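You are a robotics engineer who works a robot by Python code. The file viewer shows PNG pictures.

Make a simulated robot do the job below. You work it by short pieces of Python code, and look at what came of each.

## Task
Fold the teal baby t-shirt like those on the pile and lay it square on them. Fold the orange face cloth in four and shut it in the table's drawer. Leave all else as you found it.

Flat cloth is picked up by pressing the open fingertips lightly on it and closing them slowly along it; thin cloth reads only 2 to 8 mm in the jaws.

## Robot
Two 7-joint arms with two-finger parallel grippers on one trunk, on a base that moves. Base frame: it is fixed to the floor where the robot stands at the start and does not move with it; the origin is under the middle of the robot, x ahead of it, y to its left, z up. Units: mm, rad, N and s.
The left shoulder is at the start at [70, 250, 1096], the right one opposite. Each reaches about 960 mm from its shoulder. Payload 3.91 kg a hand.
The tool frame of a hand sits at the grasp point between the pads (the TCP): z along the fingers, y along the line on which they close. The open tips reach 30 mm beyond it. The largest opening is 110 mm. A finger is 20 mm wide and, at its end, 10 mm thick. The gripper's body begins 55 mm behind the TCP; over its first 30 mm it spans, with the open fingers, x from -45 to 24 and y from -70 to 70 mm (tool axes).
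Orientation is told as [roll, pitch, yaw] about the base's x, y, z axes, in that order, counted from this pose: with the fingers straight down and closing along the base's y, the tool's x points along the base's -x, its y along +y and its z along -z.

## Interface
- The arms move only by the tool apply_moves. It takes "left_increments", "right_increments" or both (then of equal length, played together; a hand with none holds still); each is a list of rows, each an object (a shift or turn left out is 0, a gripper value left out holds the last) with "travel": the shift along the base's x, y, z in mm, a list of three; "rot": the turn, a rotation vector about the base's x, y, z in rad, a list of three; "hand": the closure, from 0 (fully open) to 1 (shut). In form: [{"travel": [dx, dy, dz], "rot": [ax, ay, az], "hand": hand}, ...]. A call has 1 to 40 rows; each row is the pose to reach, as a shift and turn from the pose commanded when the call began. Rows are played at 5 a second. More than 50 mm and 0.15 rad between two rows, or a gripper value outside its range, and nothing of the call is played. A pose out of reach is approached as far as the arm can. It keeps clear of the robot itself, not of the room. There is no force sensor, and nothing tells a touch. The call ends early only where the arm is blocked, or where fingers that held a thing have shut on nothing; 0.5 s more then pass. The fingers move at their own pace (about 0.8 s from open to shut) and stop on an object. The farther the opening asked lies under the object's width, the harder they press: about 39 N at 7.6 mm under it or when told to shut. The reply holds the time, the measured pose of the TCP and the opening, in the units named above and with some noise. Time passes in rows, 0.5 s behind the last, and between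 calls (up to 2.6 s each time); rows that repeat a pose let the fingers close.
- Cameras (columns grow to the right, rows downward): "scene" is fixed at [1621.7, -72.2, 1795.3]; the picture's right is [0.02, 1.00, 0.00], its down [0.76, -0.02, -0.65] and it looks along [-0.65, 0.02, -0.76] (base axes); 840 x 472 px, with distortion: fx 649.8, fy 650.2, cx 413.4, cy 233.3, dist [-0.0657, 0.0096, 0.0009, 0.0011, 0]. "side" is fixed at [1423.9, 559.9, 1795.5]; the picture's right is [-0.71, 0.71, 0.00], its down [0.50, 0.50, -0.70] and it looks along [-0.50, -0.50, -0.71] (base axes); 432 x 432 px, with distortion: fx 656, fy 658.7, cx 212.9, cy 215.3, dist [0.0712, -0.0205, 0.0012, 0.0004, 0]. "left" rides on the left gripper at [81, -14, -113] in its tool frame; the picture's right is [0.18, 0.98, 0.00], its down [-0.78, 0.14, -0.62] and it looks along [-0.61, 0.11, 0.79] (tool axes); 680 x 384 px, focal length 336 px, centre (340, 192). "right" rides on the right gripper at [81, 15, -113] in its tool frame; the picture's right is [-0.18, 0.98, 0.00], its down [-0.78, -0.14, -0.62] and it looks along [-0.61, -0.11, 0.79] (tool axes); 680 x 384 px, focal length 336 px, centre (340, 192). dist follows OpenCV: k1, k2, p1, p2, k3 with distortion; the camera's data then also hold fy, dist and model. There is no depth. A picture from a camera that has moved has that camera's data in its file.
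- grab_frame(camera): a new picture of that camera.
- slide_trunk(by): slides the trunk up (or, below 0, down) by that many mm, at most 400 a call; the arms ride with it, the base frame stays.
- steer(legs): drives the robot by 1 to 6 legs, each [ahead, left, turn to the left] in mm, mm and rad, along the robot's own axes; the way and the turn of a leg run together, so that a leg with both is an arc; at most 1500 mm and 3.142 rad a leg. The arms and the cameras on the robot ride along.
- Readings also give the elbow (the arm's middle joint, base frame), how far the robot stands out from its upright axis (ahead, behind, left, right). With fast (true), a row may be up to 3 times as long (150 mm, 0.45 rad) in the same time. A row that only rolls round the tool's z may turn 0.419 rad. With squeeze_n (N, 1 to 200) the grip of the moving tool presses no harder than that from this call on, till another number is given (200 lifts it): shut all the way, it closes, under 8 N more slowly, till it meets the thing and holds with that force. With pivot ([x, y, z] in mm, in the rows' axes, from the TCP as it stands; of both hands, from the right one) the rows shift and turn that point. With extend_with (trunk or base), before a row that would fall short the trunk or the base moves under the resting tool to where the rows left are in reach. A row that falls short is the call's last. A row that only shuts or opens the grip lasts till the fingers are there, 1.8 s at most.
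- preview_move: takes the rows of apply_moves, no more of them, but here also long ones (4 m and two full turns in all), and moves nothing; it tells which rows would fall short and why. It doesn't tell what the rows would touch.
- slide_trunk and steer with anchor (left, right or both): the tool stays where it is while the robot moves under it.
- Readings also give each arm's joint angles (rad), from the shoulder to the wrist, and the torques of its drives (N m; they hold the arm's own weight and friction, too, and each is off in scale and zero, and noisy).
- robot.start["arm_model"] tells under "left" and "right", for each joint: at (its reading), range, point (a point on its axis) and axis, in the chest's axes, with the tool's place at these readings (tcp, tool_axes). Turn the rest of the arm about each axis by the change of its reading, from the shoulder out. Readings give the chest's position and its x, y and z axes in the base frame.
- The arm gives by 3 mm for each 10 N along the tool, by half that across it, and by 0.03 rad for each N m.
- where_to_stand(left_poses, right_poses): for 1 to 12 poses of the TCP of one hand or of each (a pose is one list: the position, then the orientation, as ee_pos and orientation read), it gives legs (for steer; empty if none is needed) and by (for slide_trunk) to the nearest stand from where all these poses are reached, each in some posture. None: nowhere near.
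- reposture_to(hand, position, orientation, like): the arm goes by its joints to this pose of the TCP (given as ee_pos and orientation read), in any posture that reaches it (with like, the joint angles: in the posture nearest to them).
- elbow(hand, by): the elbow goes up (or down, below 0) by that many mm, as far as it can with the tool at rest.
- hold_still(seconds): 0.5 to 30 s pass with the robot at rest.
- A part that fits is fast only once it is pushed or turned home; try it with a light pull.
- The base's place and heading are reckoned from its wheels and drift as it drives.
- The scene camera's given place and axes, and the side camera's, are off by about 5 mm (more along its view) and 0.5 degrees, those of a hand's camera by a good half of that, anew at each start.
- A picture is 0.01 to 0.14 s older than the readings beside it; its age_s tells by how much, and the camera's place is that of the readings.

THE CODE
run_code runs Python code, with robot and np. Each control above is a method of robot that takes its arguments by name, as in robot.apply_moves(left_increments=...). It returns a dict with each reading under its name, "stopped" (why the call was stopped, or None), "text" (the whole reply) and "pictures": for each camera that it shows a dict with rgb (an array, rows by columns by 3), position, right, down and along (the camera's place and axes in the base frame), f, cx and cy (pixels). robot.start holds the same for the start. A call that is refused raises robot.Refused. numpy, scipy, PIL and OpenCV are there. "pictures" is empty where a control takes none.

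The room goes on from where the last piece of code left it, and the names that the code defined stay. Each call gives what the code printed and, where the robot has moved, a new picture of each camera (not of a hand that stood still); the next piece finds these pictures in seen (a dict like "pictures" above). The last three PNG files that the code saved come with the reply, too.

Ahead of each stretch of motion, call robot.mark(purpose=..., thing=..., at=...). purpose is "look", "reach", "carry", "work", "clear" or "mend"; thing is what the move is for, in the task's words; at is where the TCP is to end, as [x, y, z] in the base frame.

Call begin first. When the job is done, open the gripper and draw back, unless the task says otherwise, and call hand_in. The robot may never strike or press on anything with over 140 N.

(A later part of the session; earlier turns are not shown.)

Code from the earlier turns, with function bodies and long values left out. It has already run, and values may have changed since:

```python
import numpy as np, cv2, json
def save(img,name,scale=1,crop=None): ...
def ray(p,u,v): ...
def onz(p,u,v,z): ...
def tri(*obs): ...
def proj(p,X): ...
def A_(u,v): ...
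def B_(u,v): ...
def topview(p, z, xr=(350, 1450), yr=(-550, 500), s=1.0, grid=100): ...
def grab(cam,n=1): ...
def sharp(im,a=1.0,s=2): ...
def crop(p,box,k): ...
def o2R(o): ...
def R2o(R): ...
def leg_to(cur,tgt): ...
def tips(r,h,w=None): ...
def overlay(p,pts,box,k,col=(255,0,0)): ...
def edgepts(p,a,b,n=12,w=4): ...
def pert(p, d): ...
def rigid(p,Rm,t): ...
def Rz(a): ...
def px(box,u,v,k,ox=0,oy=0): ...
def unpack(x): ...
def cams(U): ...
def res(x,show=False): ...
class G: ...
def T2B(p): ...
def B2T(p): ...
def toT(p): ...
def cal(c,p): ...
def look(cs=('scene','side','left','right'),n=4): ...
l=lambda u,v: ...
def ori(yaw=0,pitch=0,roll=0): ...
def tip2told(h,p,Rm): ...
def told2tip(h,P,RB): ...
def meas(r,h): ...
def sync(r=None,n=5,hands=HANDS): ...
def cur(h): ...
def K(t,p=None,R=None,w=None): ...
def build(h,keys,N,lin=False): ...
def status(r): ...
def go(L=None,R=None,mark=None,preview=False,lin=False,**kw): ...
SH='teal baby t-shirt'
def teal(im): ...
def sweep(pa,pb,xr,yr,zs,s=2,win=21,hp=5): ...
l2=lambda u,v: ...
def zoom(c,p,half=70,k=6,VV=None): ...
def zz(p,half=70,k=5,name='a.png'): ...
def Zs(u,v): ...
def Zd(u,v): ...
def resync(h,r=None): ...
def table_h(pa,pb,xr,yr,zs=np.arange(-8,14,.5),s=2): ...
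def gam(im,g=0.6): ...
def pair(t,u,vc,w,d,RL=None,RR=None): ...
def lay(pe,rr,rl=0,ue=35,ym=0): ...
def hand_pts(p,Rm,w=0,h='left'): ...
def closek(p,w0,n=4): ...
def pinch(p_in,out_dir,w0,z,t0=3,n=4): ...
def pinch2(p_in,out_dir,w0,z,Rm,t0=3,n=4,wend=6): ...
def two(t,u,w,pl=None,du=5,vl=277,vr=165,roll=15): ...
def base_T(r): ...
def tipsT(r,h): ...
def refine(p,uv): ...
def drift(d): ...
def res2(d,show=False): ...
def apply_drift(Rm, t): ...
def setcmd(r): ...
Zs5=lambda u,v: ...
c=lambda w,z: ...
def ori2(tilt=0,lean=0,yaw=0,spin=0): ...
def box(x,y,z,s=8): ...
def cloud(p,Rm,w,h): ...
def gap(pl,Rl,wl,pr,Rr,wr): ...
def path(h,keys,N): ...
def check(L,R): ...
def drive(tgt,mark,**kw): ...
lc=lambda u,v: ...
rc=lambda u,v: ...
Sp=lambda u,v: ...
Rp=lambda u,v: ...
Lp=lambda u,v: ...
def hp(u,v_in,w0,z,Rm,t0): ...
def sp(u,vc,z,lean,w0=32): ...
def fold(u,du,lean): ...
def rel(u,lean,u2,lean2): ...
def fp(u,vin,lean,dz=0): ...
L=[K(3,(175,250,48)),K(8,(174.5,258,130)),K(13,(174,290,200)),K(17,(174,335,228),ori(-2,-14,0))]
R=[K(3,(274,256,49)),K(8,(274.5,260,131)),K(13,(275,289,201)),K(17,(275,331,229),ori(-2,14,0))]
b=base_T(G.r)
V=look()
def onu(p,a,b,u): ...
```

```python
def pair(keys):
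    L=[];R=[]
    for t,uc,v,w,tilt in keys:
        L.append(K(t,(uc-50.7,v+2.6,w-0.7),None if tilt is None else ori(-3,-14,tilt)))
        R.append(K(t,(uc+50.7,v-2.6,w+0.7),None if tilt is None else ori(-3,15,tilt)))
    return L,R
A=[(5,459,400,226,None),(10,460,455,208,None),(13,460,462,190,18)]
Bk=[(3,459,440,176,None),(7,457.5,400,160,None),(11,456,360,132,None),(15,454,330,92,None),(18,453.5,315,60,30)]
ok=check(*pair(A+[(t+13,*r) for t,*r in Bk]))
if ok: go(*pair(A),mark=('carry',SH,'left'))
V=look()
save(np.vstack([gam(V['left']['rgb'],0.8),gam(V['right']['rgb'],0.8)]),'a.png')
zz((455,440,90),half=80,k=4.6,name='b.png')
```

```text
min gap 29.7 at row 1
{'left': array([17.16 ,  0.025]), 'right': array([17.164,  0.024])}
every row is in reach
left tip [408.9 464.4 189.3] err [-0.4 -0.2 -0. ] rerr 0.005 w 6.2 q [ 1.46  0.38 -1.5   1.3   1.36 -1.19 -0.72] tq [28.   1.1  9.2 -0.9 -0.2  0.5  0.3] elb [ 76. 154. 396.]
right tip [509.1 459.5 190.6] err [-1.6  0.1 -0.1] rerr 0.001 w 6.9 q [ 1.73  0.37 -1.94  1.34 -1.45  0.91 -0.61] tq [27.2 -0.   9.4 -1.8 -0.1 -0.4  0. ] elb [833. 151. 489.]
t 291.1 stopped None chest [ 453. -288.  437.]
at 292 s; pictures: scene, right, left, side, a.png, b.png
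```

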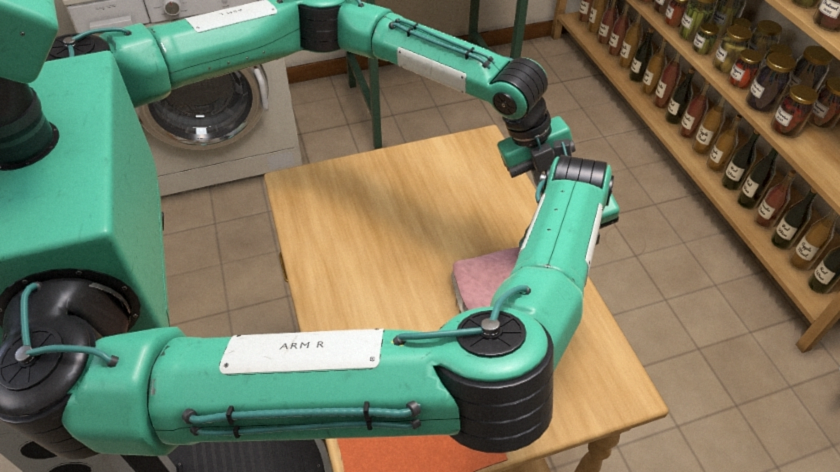

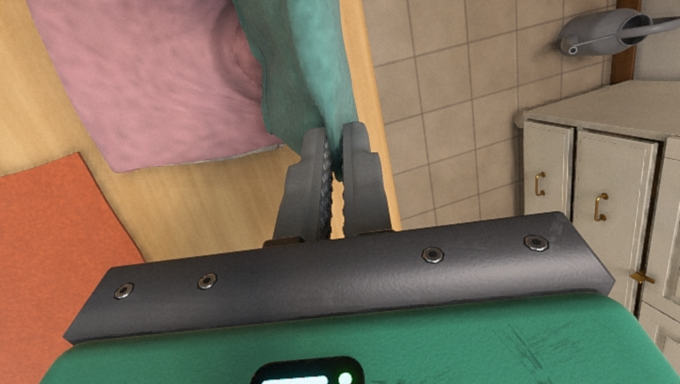

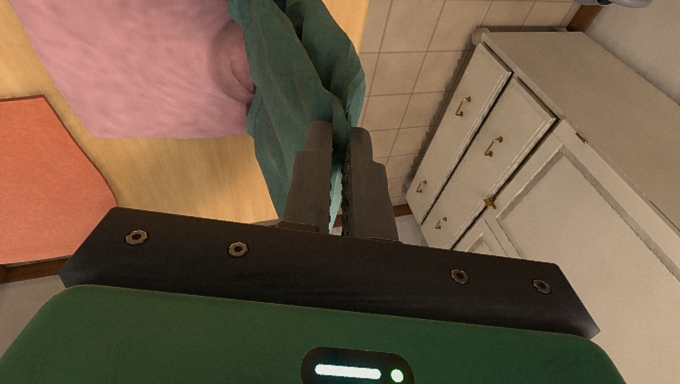

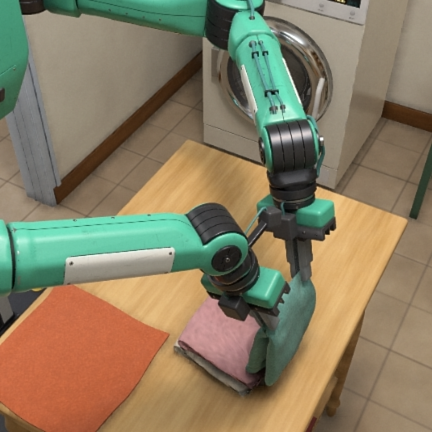

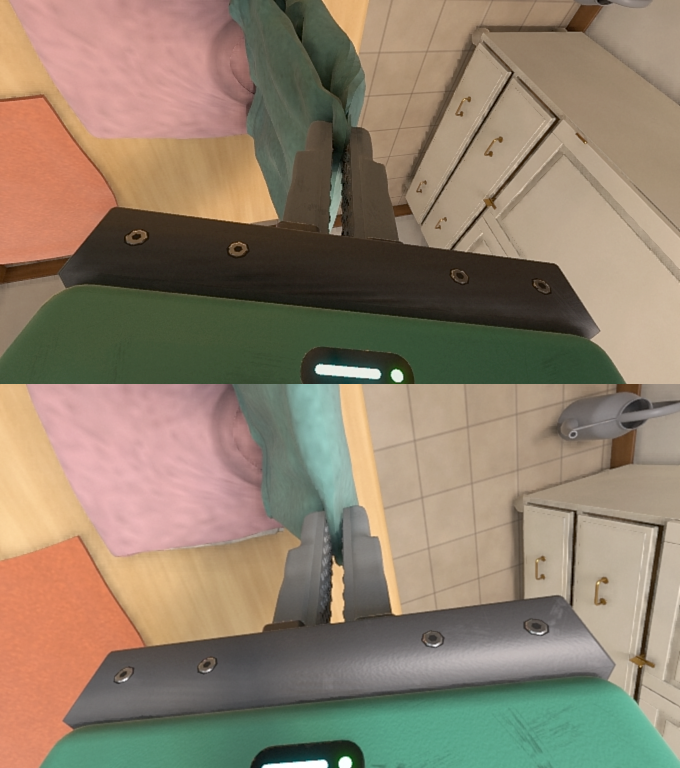

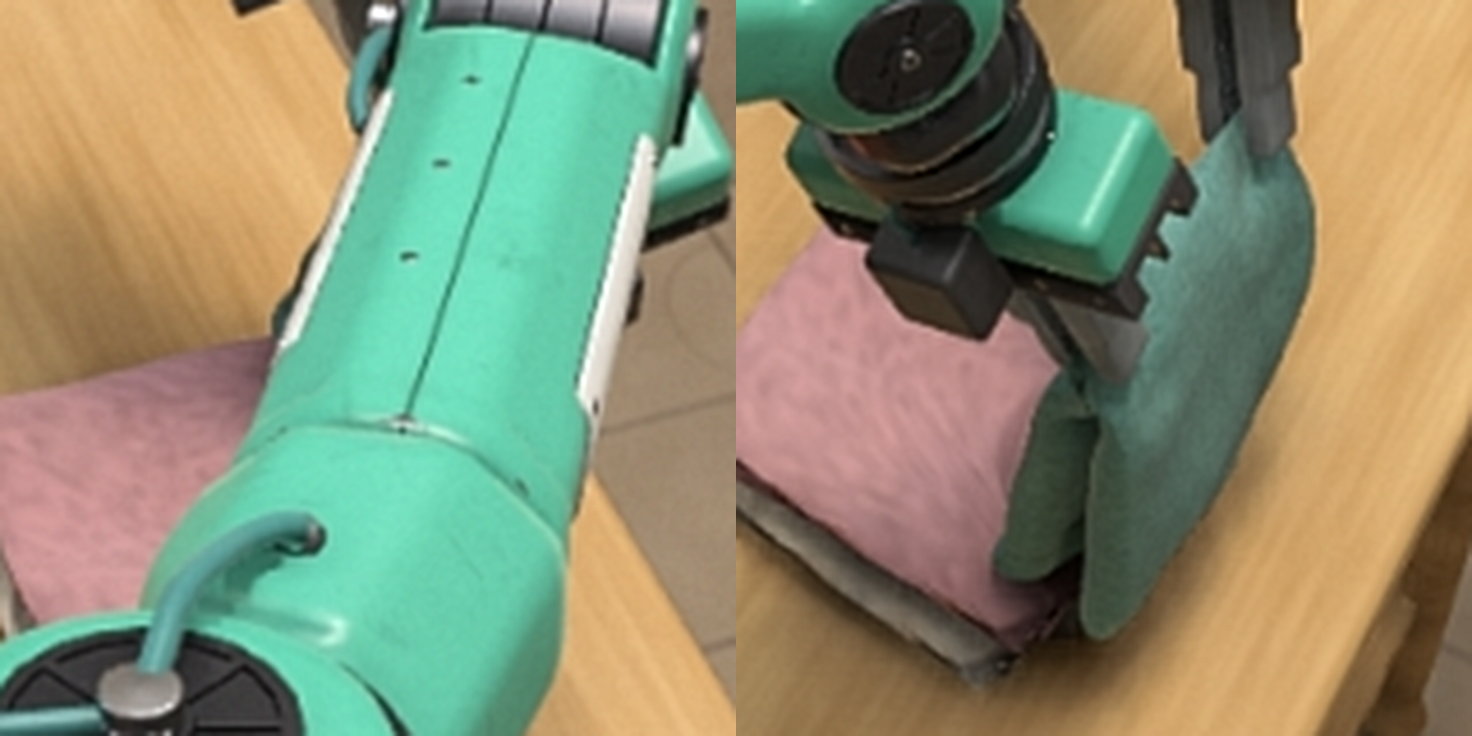

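```python
print('hem R',tri((V['right'],266,130),Zd(1000,572)),onu(*Zd(1000,572),522),'hem mid',onu(V['right'],263,70,465),onu(V['left'],254,88,455),'hem L',onu(V['left'],231,12,392),onu(*Zs(275,320),392),'collar R',onu(*Zd(1100,638),525))
```

```text
hem R (array([517.7, 428.9,  38.3]), [1.5, 1.5]) [522. 432.  47.] hem mid [  465.   552. -3474.] [455. 437.  78.] hem L [392. 426.  95.] [392. 431.  53.] collar R [525. 474.  42.]
at 292 s; pictures: none, as the robot has not moved
```

```python
Bk=[(3,460,477,188,None),(5,460,472,179,None),(8,459,447,173,None),(12,457.5,405,159,None),(16,456,362,132,None),(20,454,329,92,None),(23,453,312,61,30)]
if check(*pair(Bk)): go(*pair(Bk),mark=('carry',SH,'left'))
V=look()
save(np.vstack([gam(V['left']['rgb'],0.8),gam(V['right']['rgb'],0.8)]),'a.png')
zz((455,380,50),half=70,k=5.3,name='b.png')
```

```text
min gap 32.2 at row 1
{'left': array([14.794,  0.009]), 'right': array([14.793,  0.009])}
every row is in reach
left tip [402.  313.   61.1] err [-0.3 -1.6  0.8] rerr 0.001 w 6.2 q [ 1.22  0.58 -1.66  1.87  0.7  -1.07 -0.18] tq [21.1  1.4  8.3  1.2 -0.3  0.3  0.2] elb [  2. 101. 316.]
right tip [502.4 309.   62.5] err [-1.3 -0.4  0.8] rerr 0.005 w 6.9 q [ 1.58  0.48 -2.11  1.89 -2.41  0.82  0.26] tq [22.2  0.5  8.5  1.2 -0.3 -0.2 -0. ] elb [874. 138. 431.]
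t 299.1 stopped None chest [ 454. -289.  436.]
at 299 s; pictures: scene, right, left, side, a.png, b.png
```

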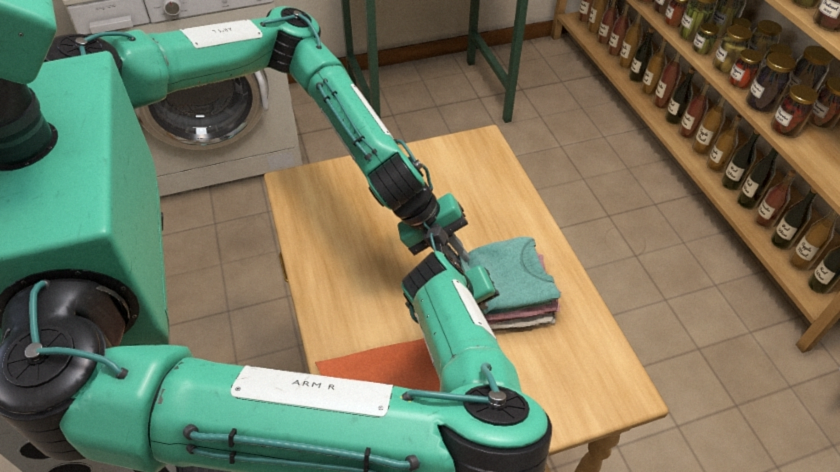

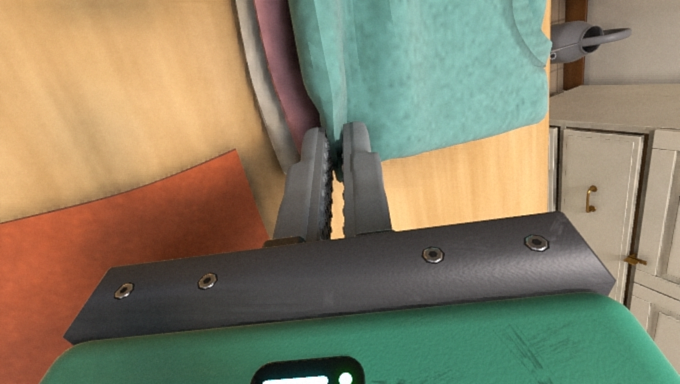

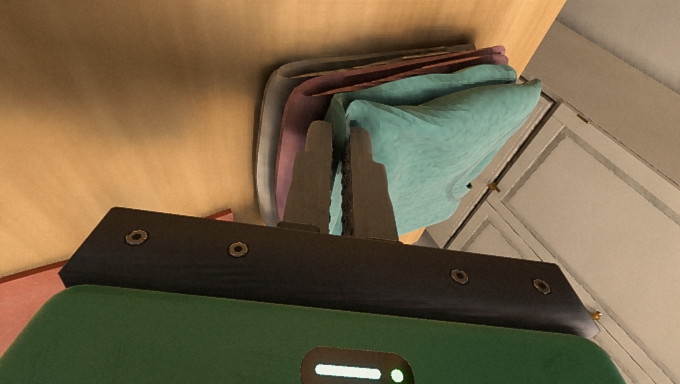

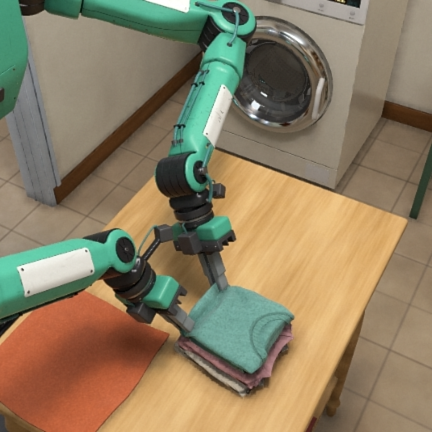

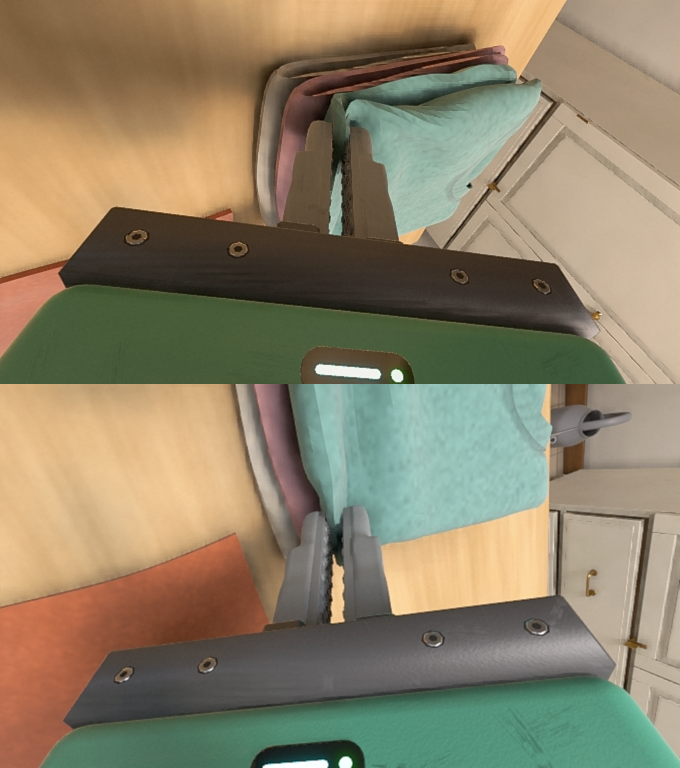

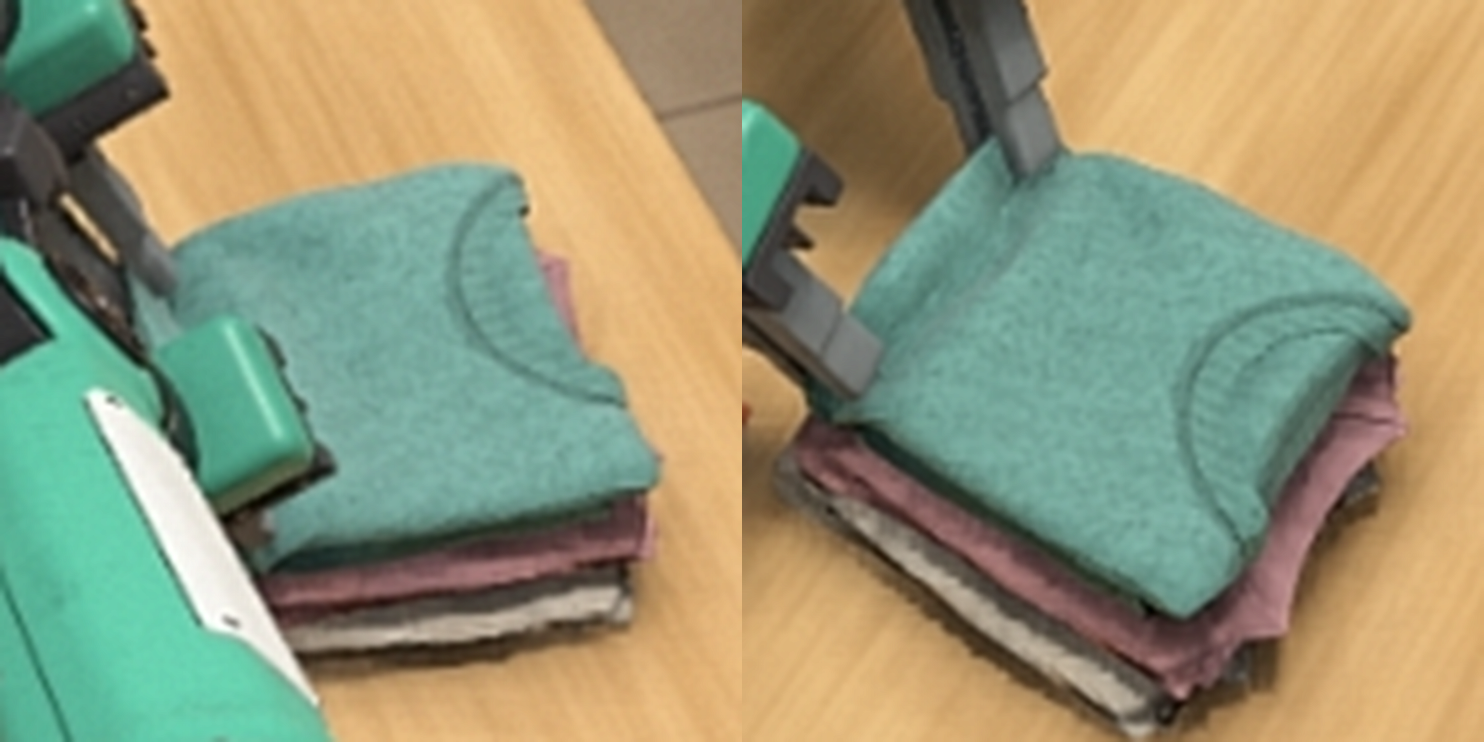

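```python
for n,a,b in [('R shoulder',(658,485),(1180,612)),('R neck',(620,385),(1262,520)),('L neck',(520,178),(1408,320)),('scoop',(447,270),(1180,410)),('pink L neck',(568,260),(1405,428)),('pink R sh',(655,550),(1180,695))]:
    print(n,tri(Zs(*a),Zd(*b)))
print('hemL end',onu(V['left'],516,72,388),'topL end',onu(V['left'],540,86,400),'pink L',onu(V['left'],503,50,388),'L top edge',onu(V['left'],470,88,388),onu(V['left'],400,108,385))
V8=look(('scene','side'),n=8)
save(np.hstack([zoom('scene',(460,440,55),40,9,V8),zoom('side',(460,440,55),40,9,V8)]),'a.png')
save(gam(sharp(crop(V['left'],(240,20,560,230),4.5),.6,3),0.7),'b.png')
```

```text
R shoulder (array([534.4, 443.5,  68.2]), [1.0, 1.0])
R neck (array([491.9, 450.2,  65.8]), [1.1, 1.1])
L neck (array([397.1, 457.1,  62.1]), [0.4, 0.4])
scoop (array([454.3, 408.2,  73.8]), [15.1, 15.1])
pink L neck (array([420.2, 468.8,  38.9]), [0.4, 0.4])
pink R sh (array([538.4, 447.6,  32. ]), [0.2, 0.2])
hemL end [388. 435.  58.] topL end [400. 462.  63.] pink L [388. 447.  36.] L top edge [388. 394.  61.] [385. 342.  65.]
at 299 s; pictures: a.png, b.png
```

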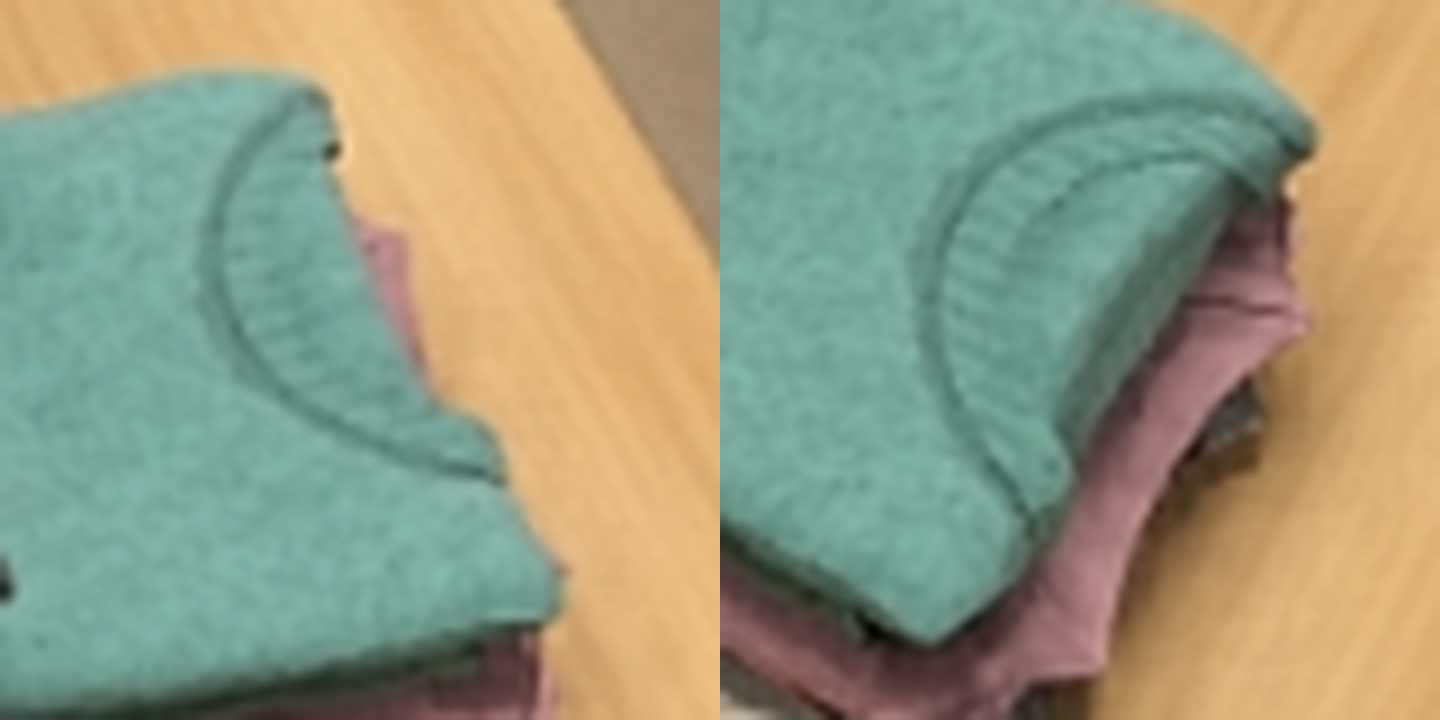

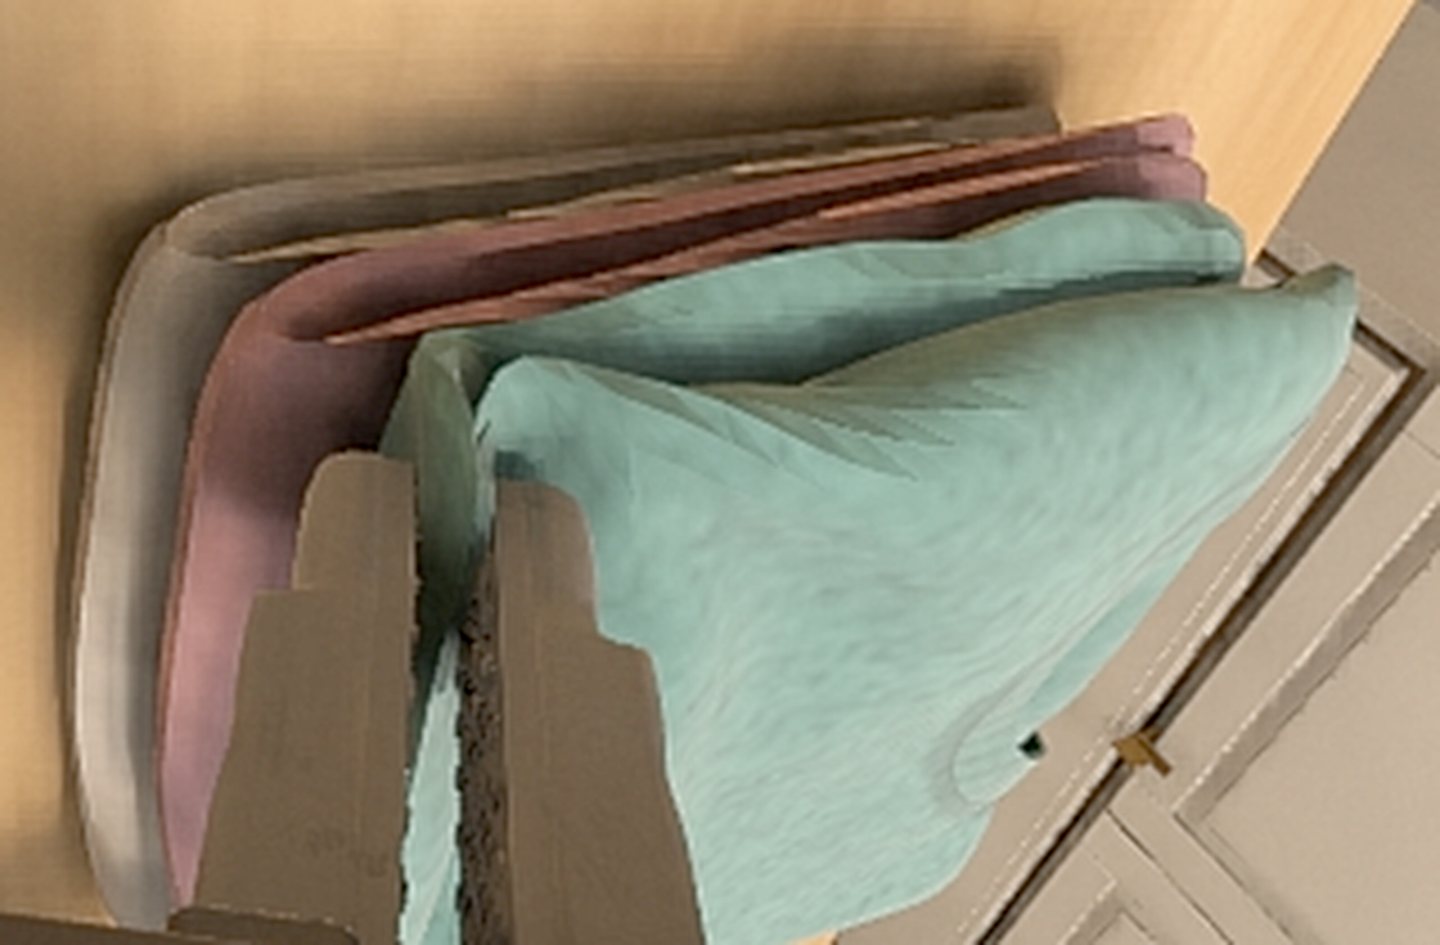

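```python
L,R=pair([(1,453,313,58,None),(3,453,313,57,None),(6,453,296,62,None),(8,453,278,84,30)])
for X in (L,R):
    X[0]=K(X[0][0],X[0][1],None,0);X[1]=K(X[1][0],X[1][1],None,22)
L+=[K(13,(385,300,140),ori(0,-14,8),22)];R+=[K(13,(530,290,140),ori(0,15,8),22)]
if check(L,R): go(L,R,mark=('clear',SH,'left'))
V=look()
save(np.vstack([gam(V['left']['rgb'],0.8),gam(V['right']['rgb'],0.8)]),'a.png')
zz((455,380,50),half=70,k=5.3,name='b.png')
```

```text
min gap 32.8 at row 1
{'left': array([17.787,  0.08 ]), 'right': array([17.73 ,  0.075])}
every row is in reach
left tip [384.9 298.9 140.7] err [-0.1 -1.1  0.7] rerr 0.003 w 22.3 q [ 1.37  0.6  -1.54  1.79  1.35 -1.25 -0.38] tq [24.3  1.3  8.8 -0.3  0.   0.1  0.2] elb [ -4. 113. 371.]
right tip [528.4 289.4 140.1] err [-1.6 -0.6  0.1] rerr 0.008 w 21.9 q [ 1.79  0.54 -2.07  1.83 -1.53  0.86 -0.34] tq [22.8 -0.3  9.4 -0.1 -0.1 -0.3  0. ] elb [895. 121. 503.]
t 307.7 stopped None chest [ 453. -288.  437.]
at 308 s; pictures: scene, right, left, side, a.png, b.png
```

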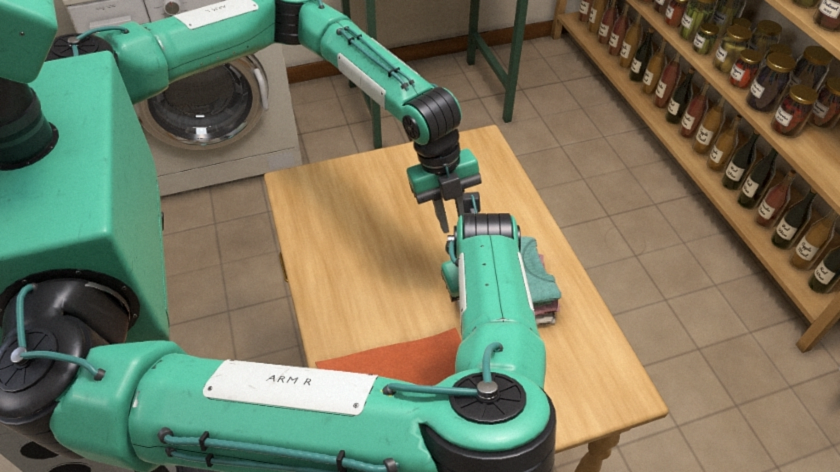

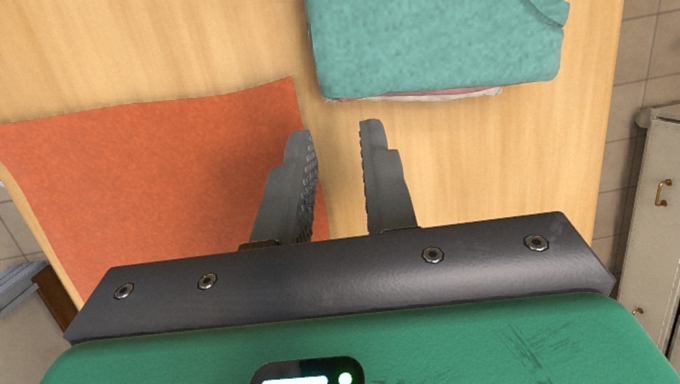

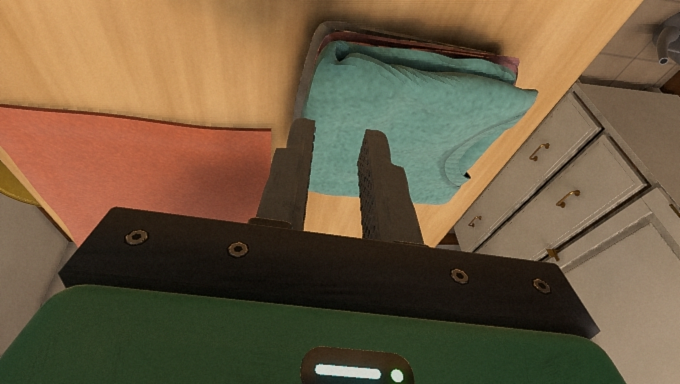

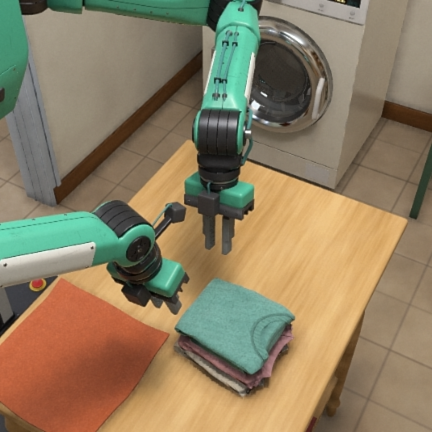

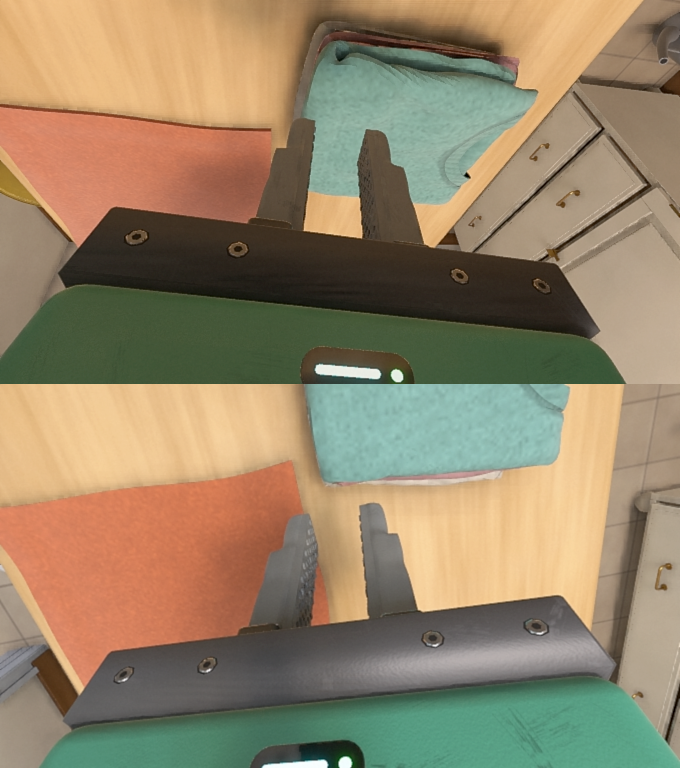

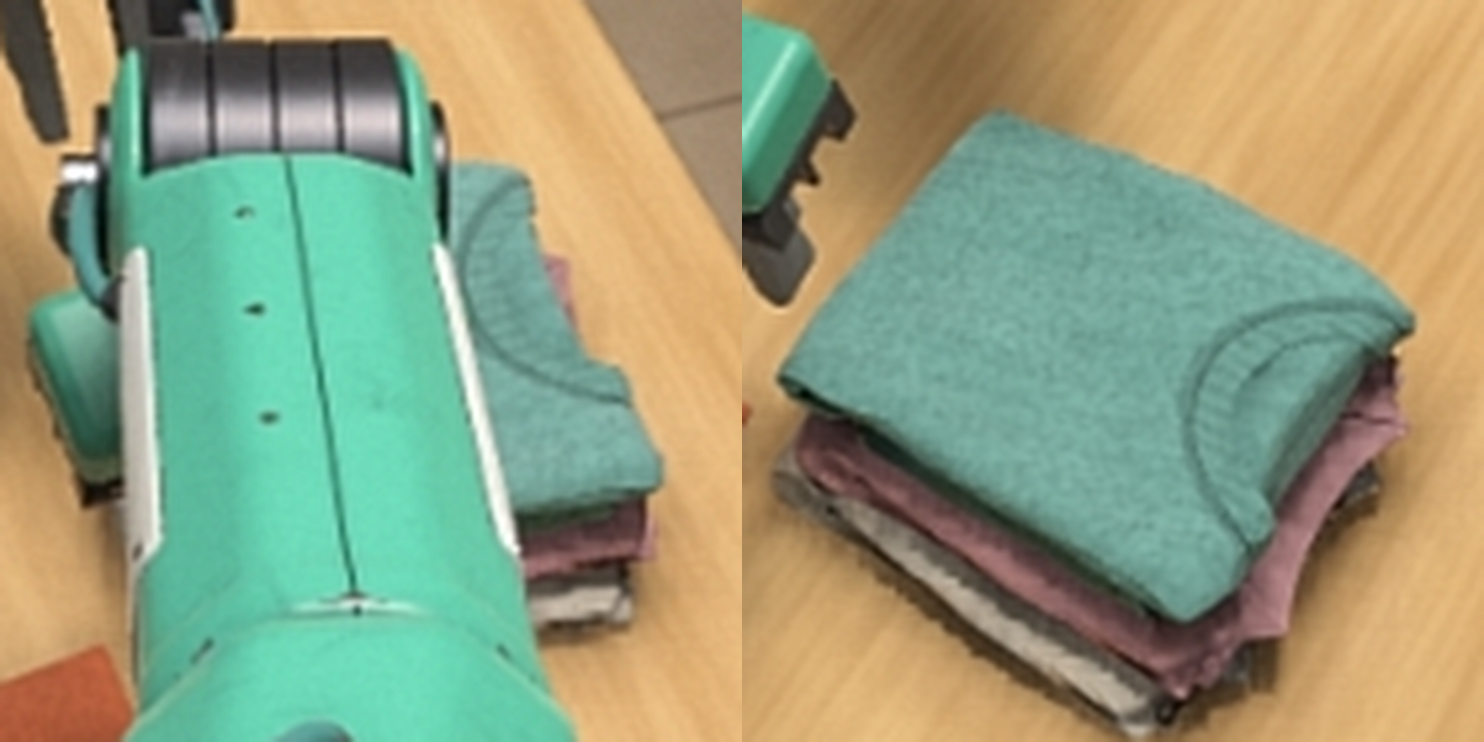

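```python
print('near R',tri((V['right'],327,96),Zd(783,378)),tri((V['right'],327,96),(V['left'],310,190)))
print('near L',tri((V['left'],336,50),Zd(995,115)))
print('R sh',tri((V['right'],556,74),Zd(1180,618)),tri((V['right'],556,74),Zs(660,485)))
print('R neck',tri((V['right'],568,12),Zs(625,380)),'L neck',tri((V['left'],537,93),Zd(1413,322)))
print('scoop',tri((V['left'],440,170),Zd(1186,420)))
a=topview(V['side'],66,(350,570),(260,500),3,50);b=topview(V['scene'],66,(350,570),(260,500),3,50)
save(np.hstack([a,b]),'c.png')
V8=look(('side',),n=12)
save(zoom('side',(455,450,55),34,14,V8),'a.png')
```

```text
near R (array([515.4, 290.2,  59. ]), [0.5, 0.5]) (array([512.7, 296.8,  72.8]), [6.5, 6.5])
near L (array([385.7, 301.2,  60.5]), [5.2, 5.2])
R sh (array([530.7, 445.5,  66. ]), [3.5, 3.5]) (array([529.6, 450.1,  59.8]), [2.1, 2.1])
R neck (array([490.9, 453.5,  64.8]), [0.6, 0.6]) L neck (array([397. , 459.7,  63.8]), [0.8, 0.8])
scoop (array([475.2, 414.6,  74.2]), [0.6, 0.6])
at 308 s; pictures: c.png, a.png
```

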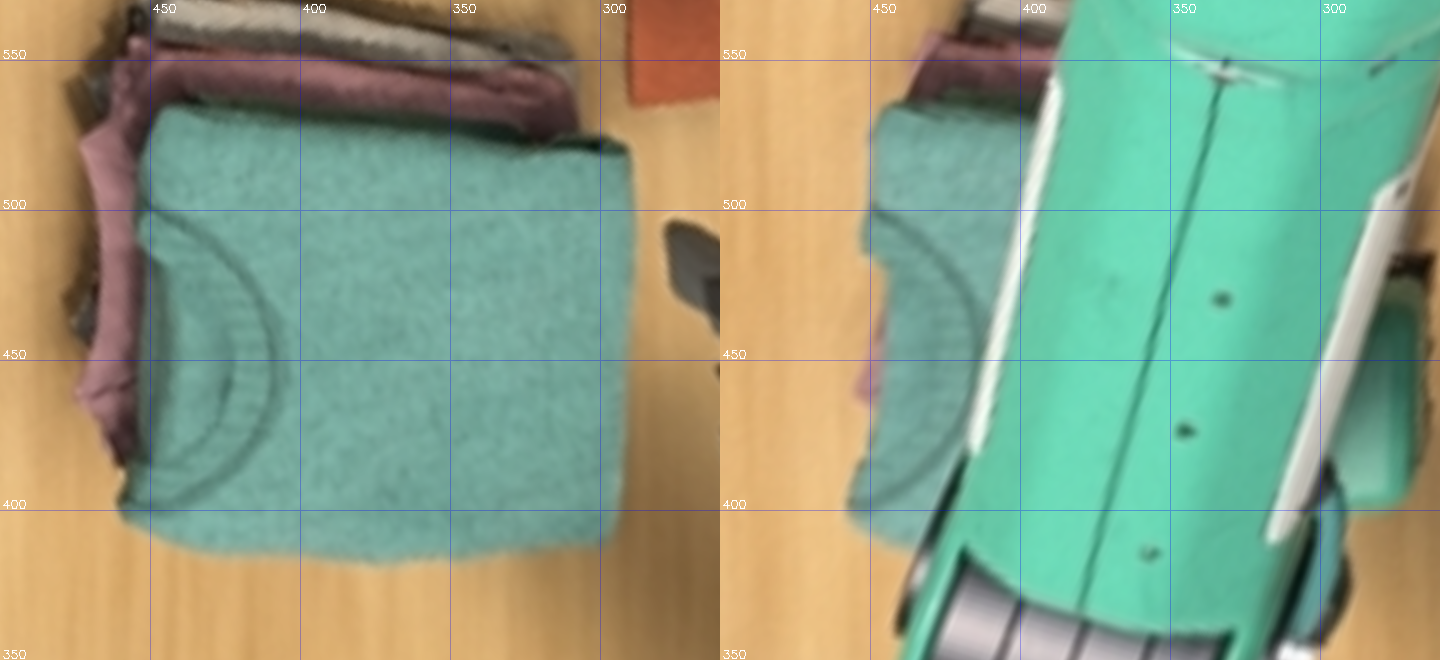

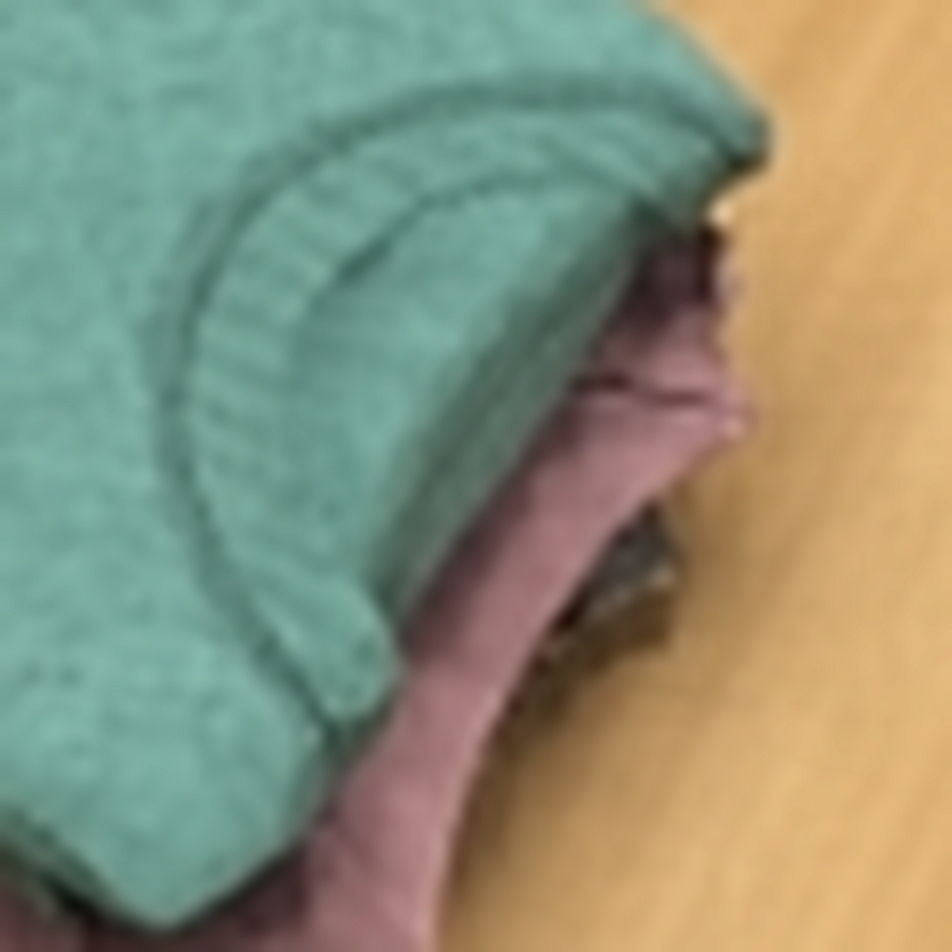

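```python
L=[K(14,(446,462,118),ori(-90,-14,-12),50)]
R=[K(14,(640,200,140),ori(60,10,0),40)]
if check(L,R): go(L,R,mark=('mend',SH,'left'))
V=look()
save(gam(sharp(crop(V['left'],(140,60,560,260),3.5),.6,3),0.7),'a.png')
zz((455,400,50),half=60,k=6.2,name='b.png')
```

```text
min gap 70.1 at row 1
{'left': array([19.326,  0.108]), 'right': array([14.791,  0.073])}
every row is in reach
left tip [445.5 461.4 117.2] err [-0.5 -0.6 -0.8] rerr 0.006 w 50.4 q [ 1.39 -0.02 -1.44  0.48  1.68 -1.53 -2.63] tq [31.3 -1.3  4.7  1.2  0.2 -0.1  0.1] elb [232. 170. 369.]
right tip [638.9 200.1 140.7] err [-1.1  0.1  0.7] rerr 0.002 w 39.8 q [ 1.84  0.82 -2.12  2.08 -1.51  1.01 -1.45] tq [19.1 -2.4  8.9  0.5  0.1 -0.1 -0.1] elb [984.  54. 504.]
t 311.8 stopped None chest [ 455. -288.  438.]
at 312 s; pictures: scene, right, left, side, a.png, b.png
```

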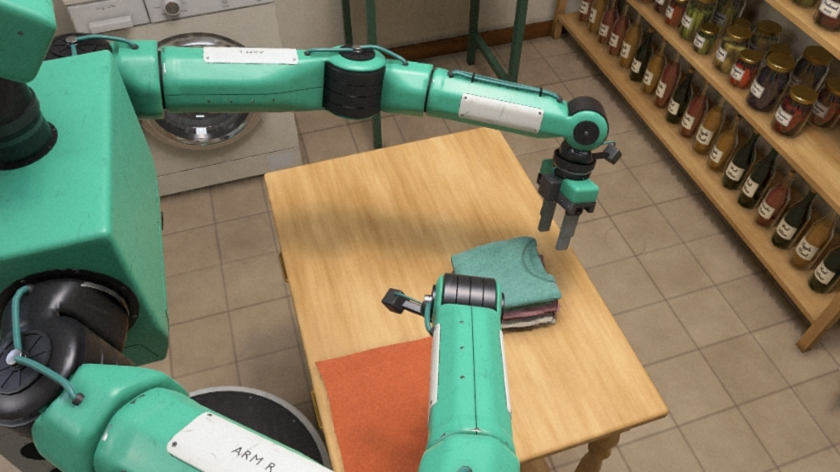

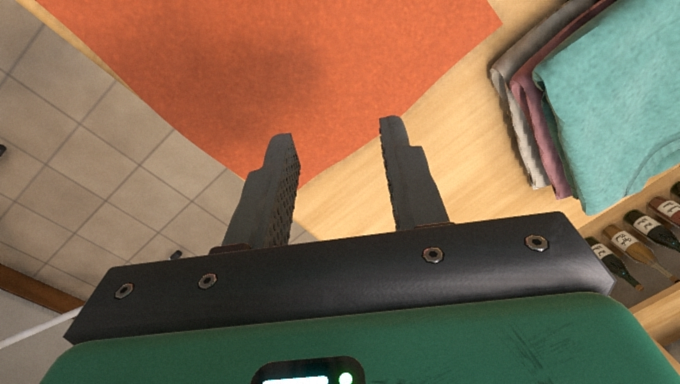

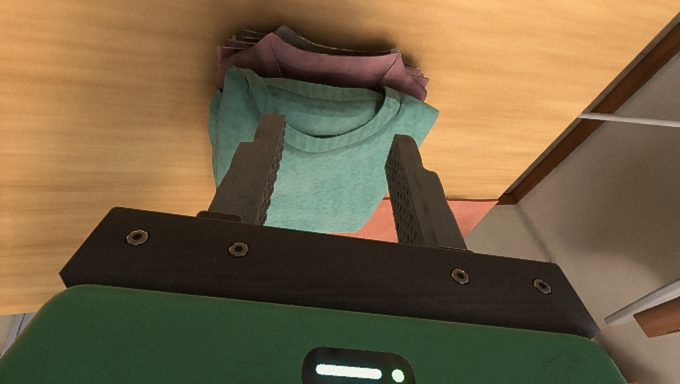

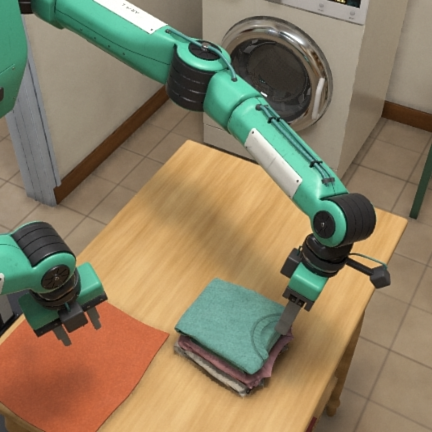

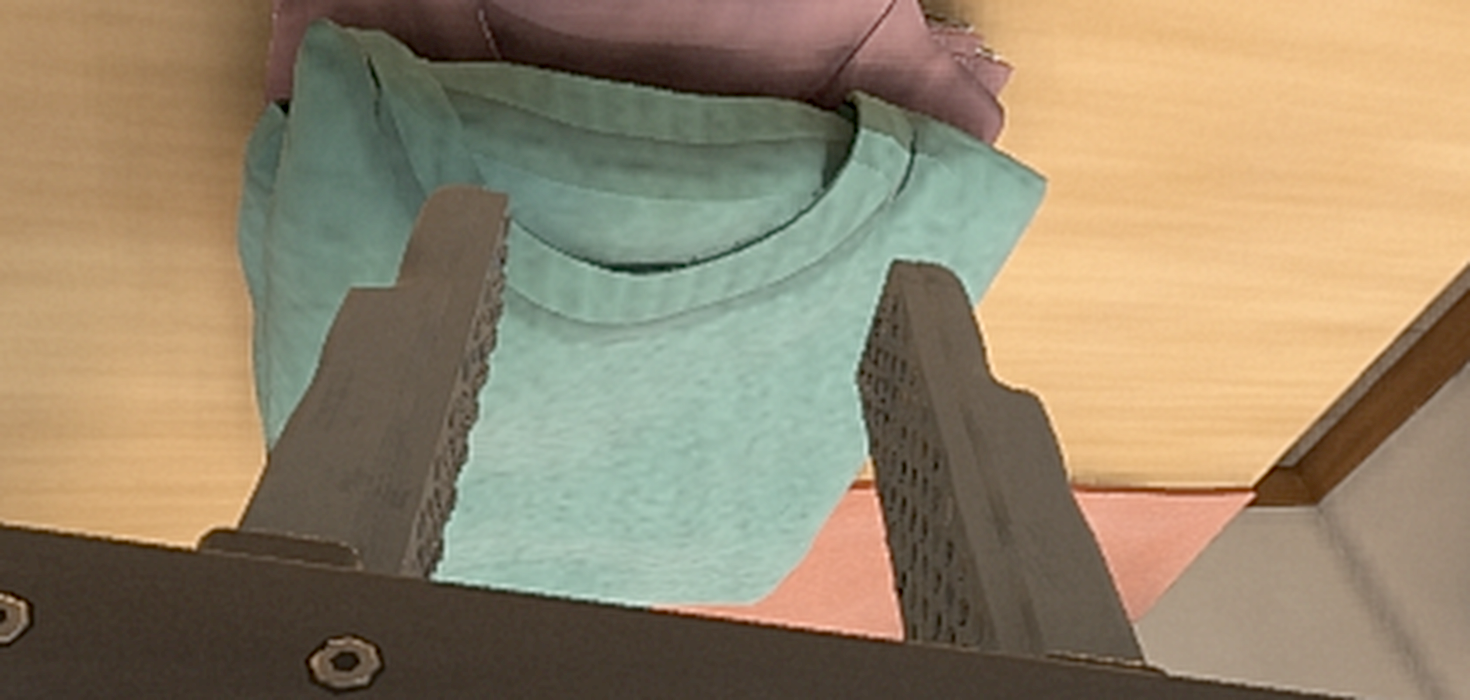

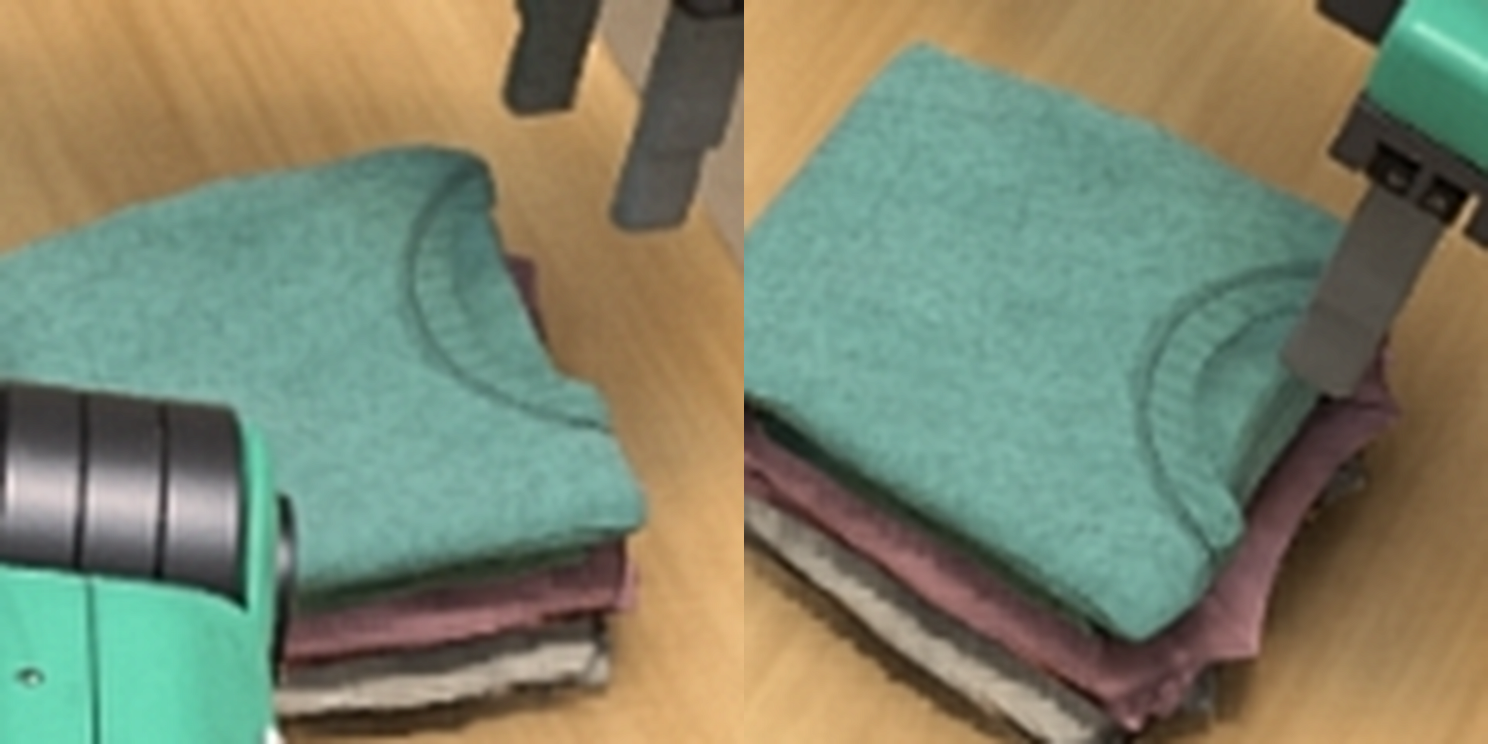

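```python
L=[K(4,(458,424,80),ori(-90,-3,0)),K(7,(458,420,51)),K(8,(458,420,51)),K(11,(459,412,92)),K(19,(505,215,140),ori(-90,-5,0),40)]
R=[K(8,(640,200,140)),K(19,(690,215,140),ori(90,8,0))]
if check(L,R): go(L,R,mark=('mend',SH,'left'))
V=look()
zz((455,400,50),half=60,k=6.2,name='b.png')
```

```text
min gap 61.3 at row 19
{'left': array([37.107,  0.071]), 'right': array([7.045, 0.028])}
every row is in reach
left tip [504.8 214.3 139.8] err [-0.2 -0.7 -0.2] rerr 0.004 w 41.4 q [ 1.45  0.26 -1.63  1.75  1.44 -1.42 -1.64] tq [23.6  0.6  9.  -0.4 -0.1  0.2  0.1] elb [120. 165. 389.]
right tip [688.5 214.7 139.9] err [-1.5 -0.3 -0.1] rerr 0.003 w 39.8 q [ 1.85  0.9  -2.13  2.03 -1.49  1.06 -2.1 ] tq [18.1 -2.7  8.8  0.6  0.1 -0.1 -0. ] elb [1008.   29.  499.]
t 316.8 stopped None chest [ 455. -289.  438.]
at 317 s; pictures: scene, right, left, side, b.png
```

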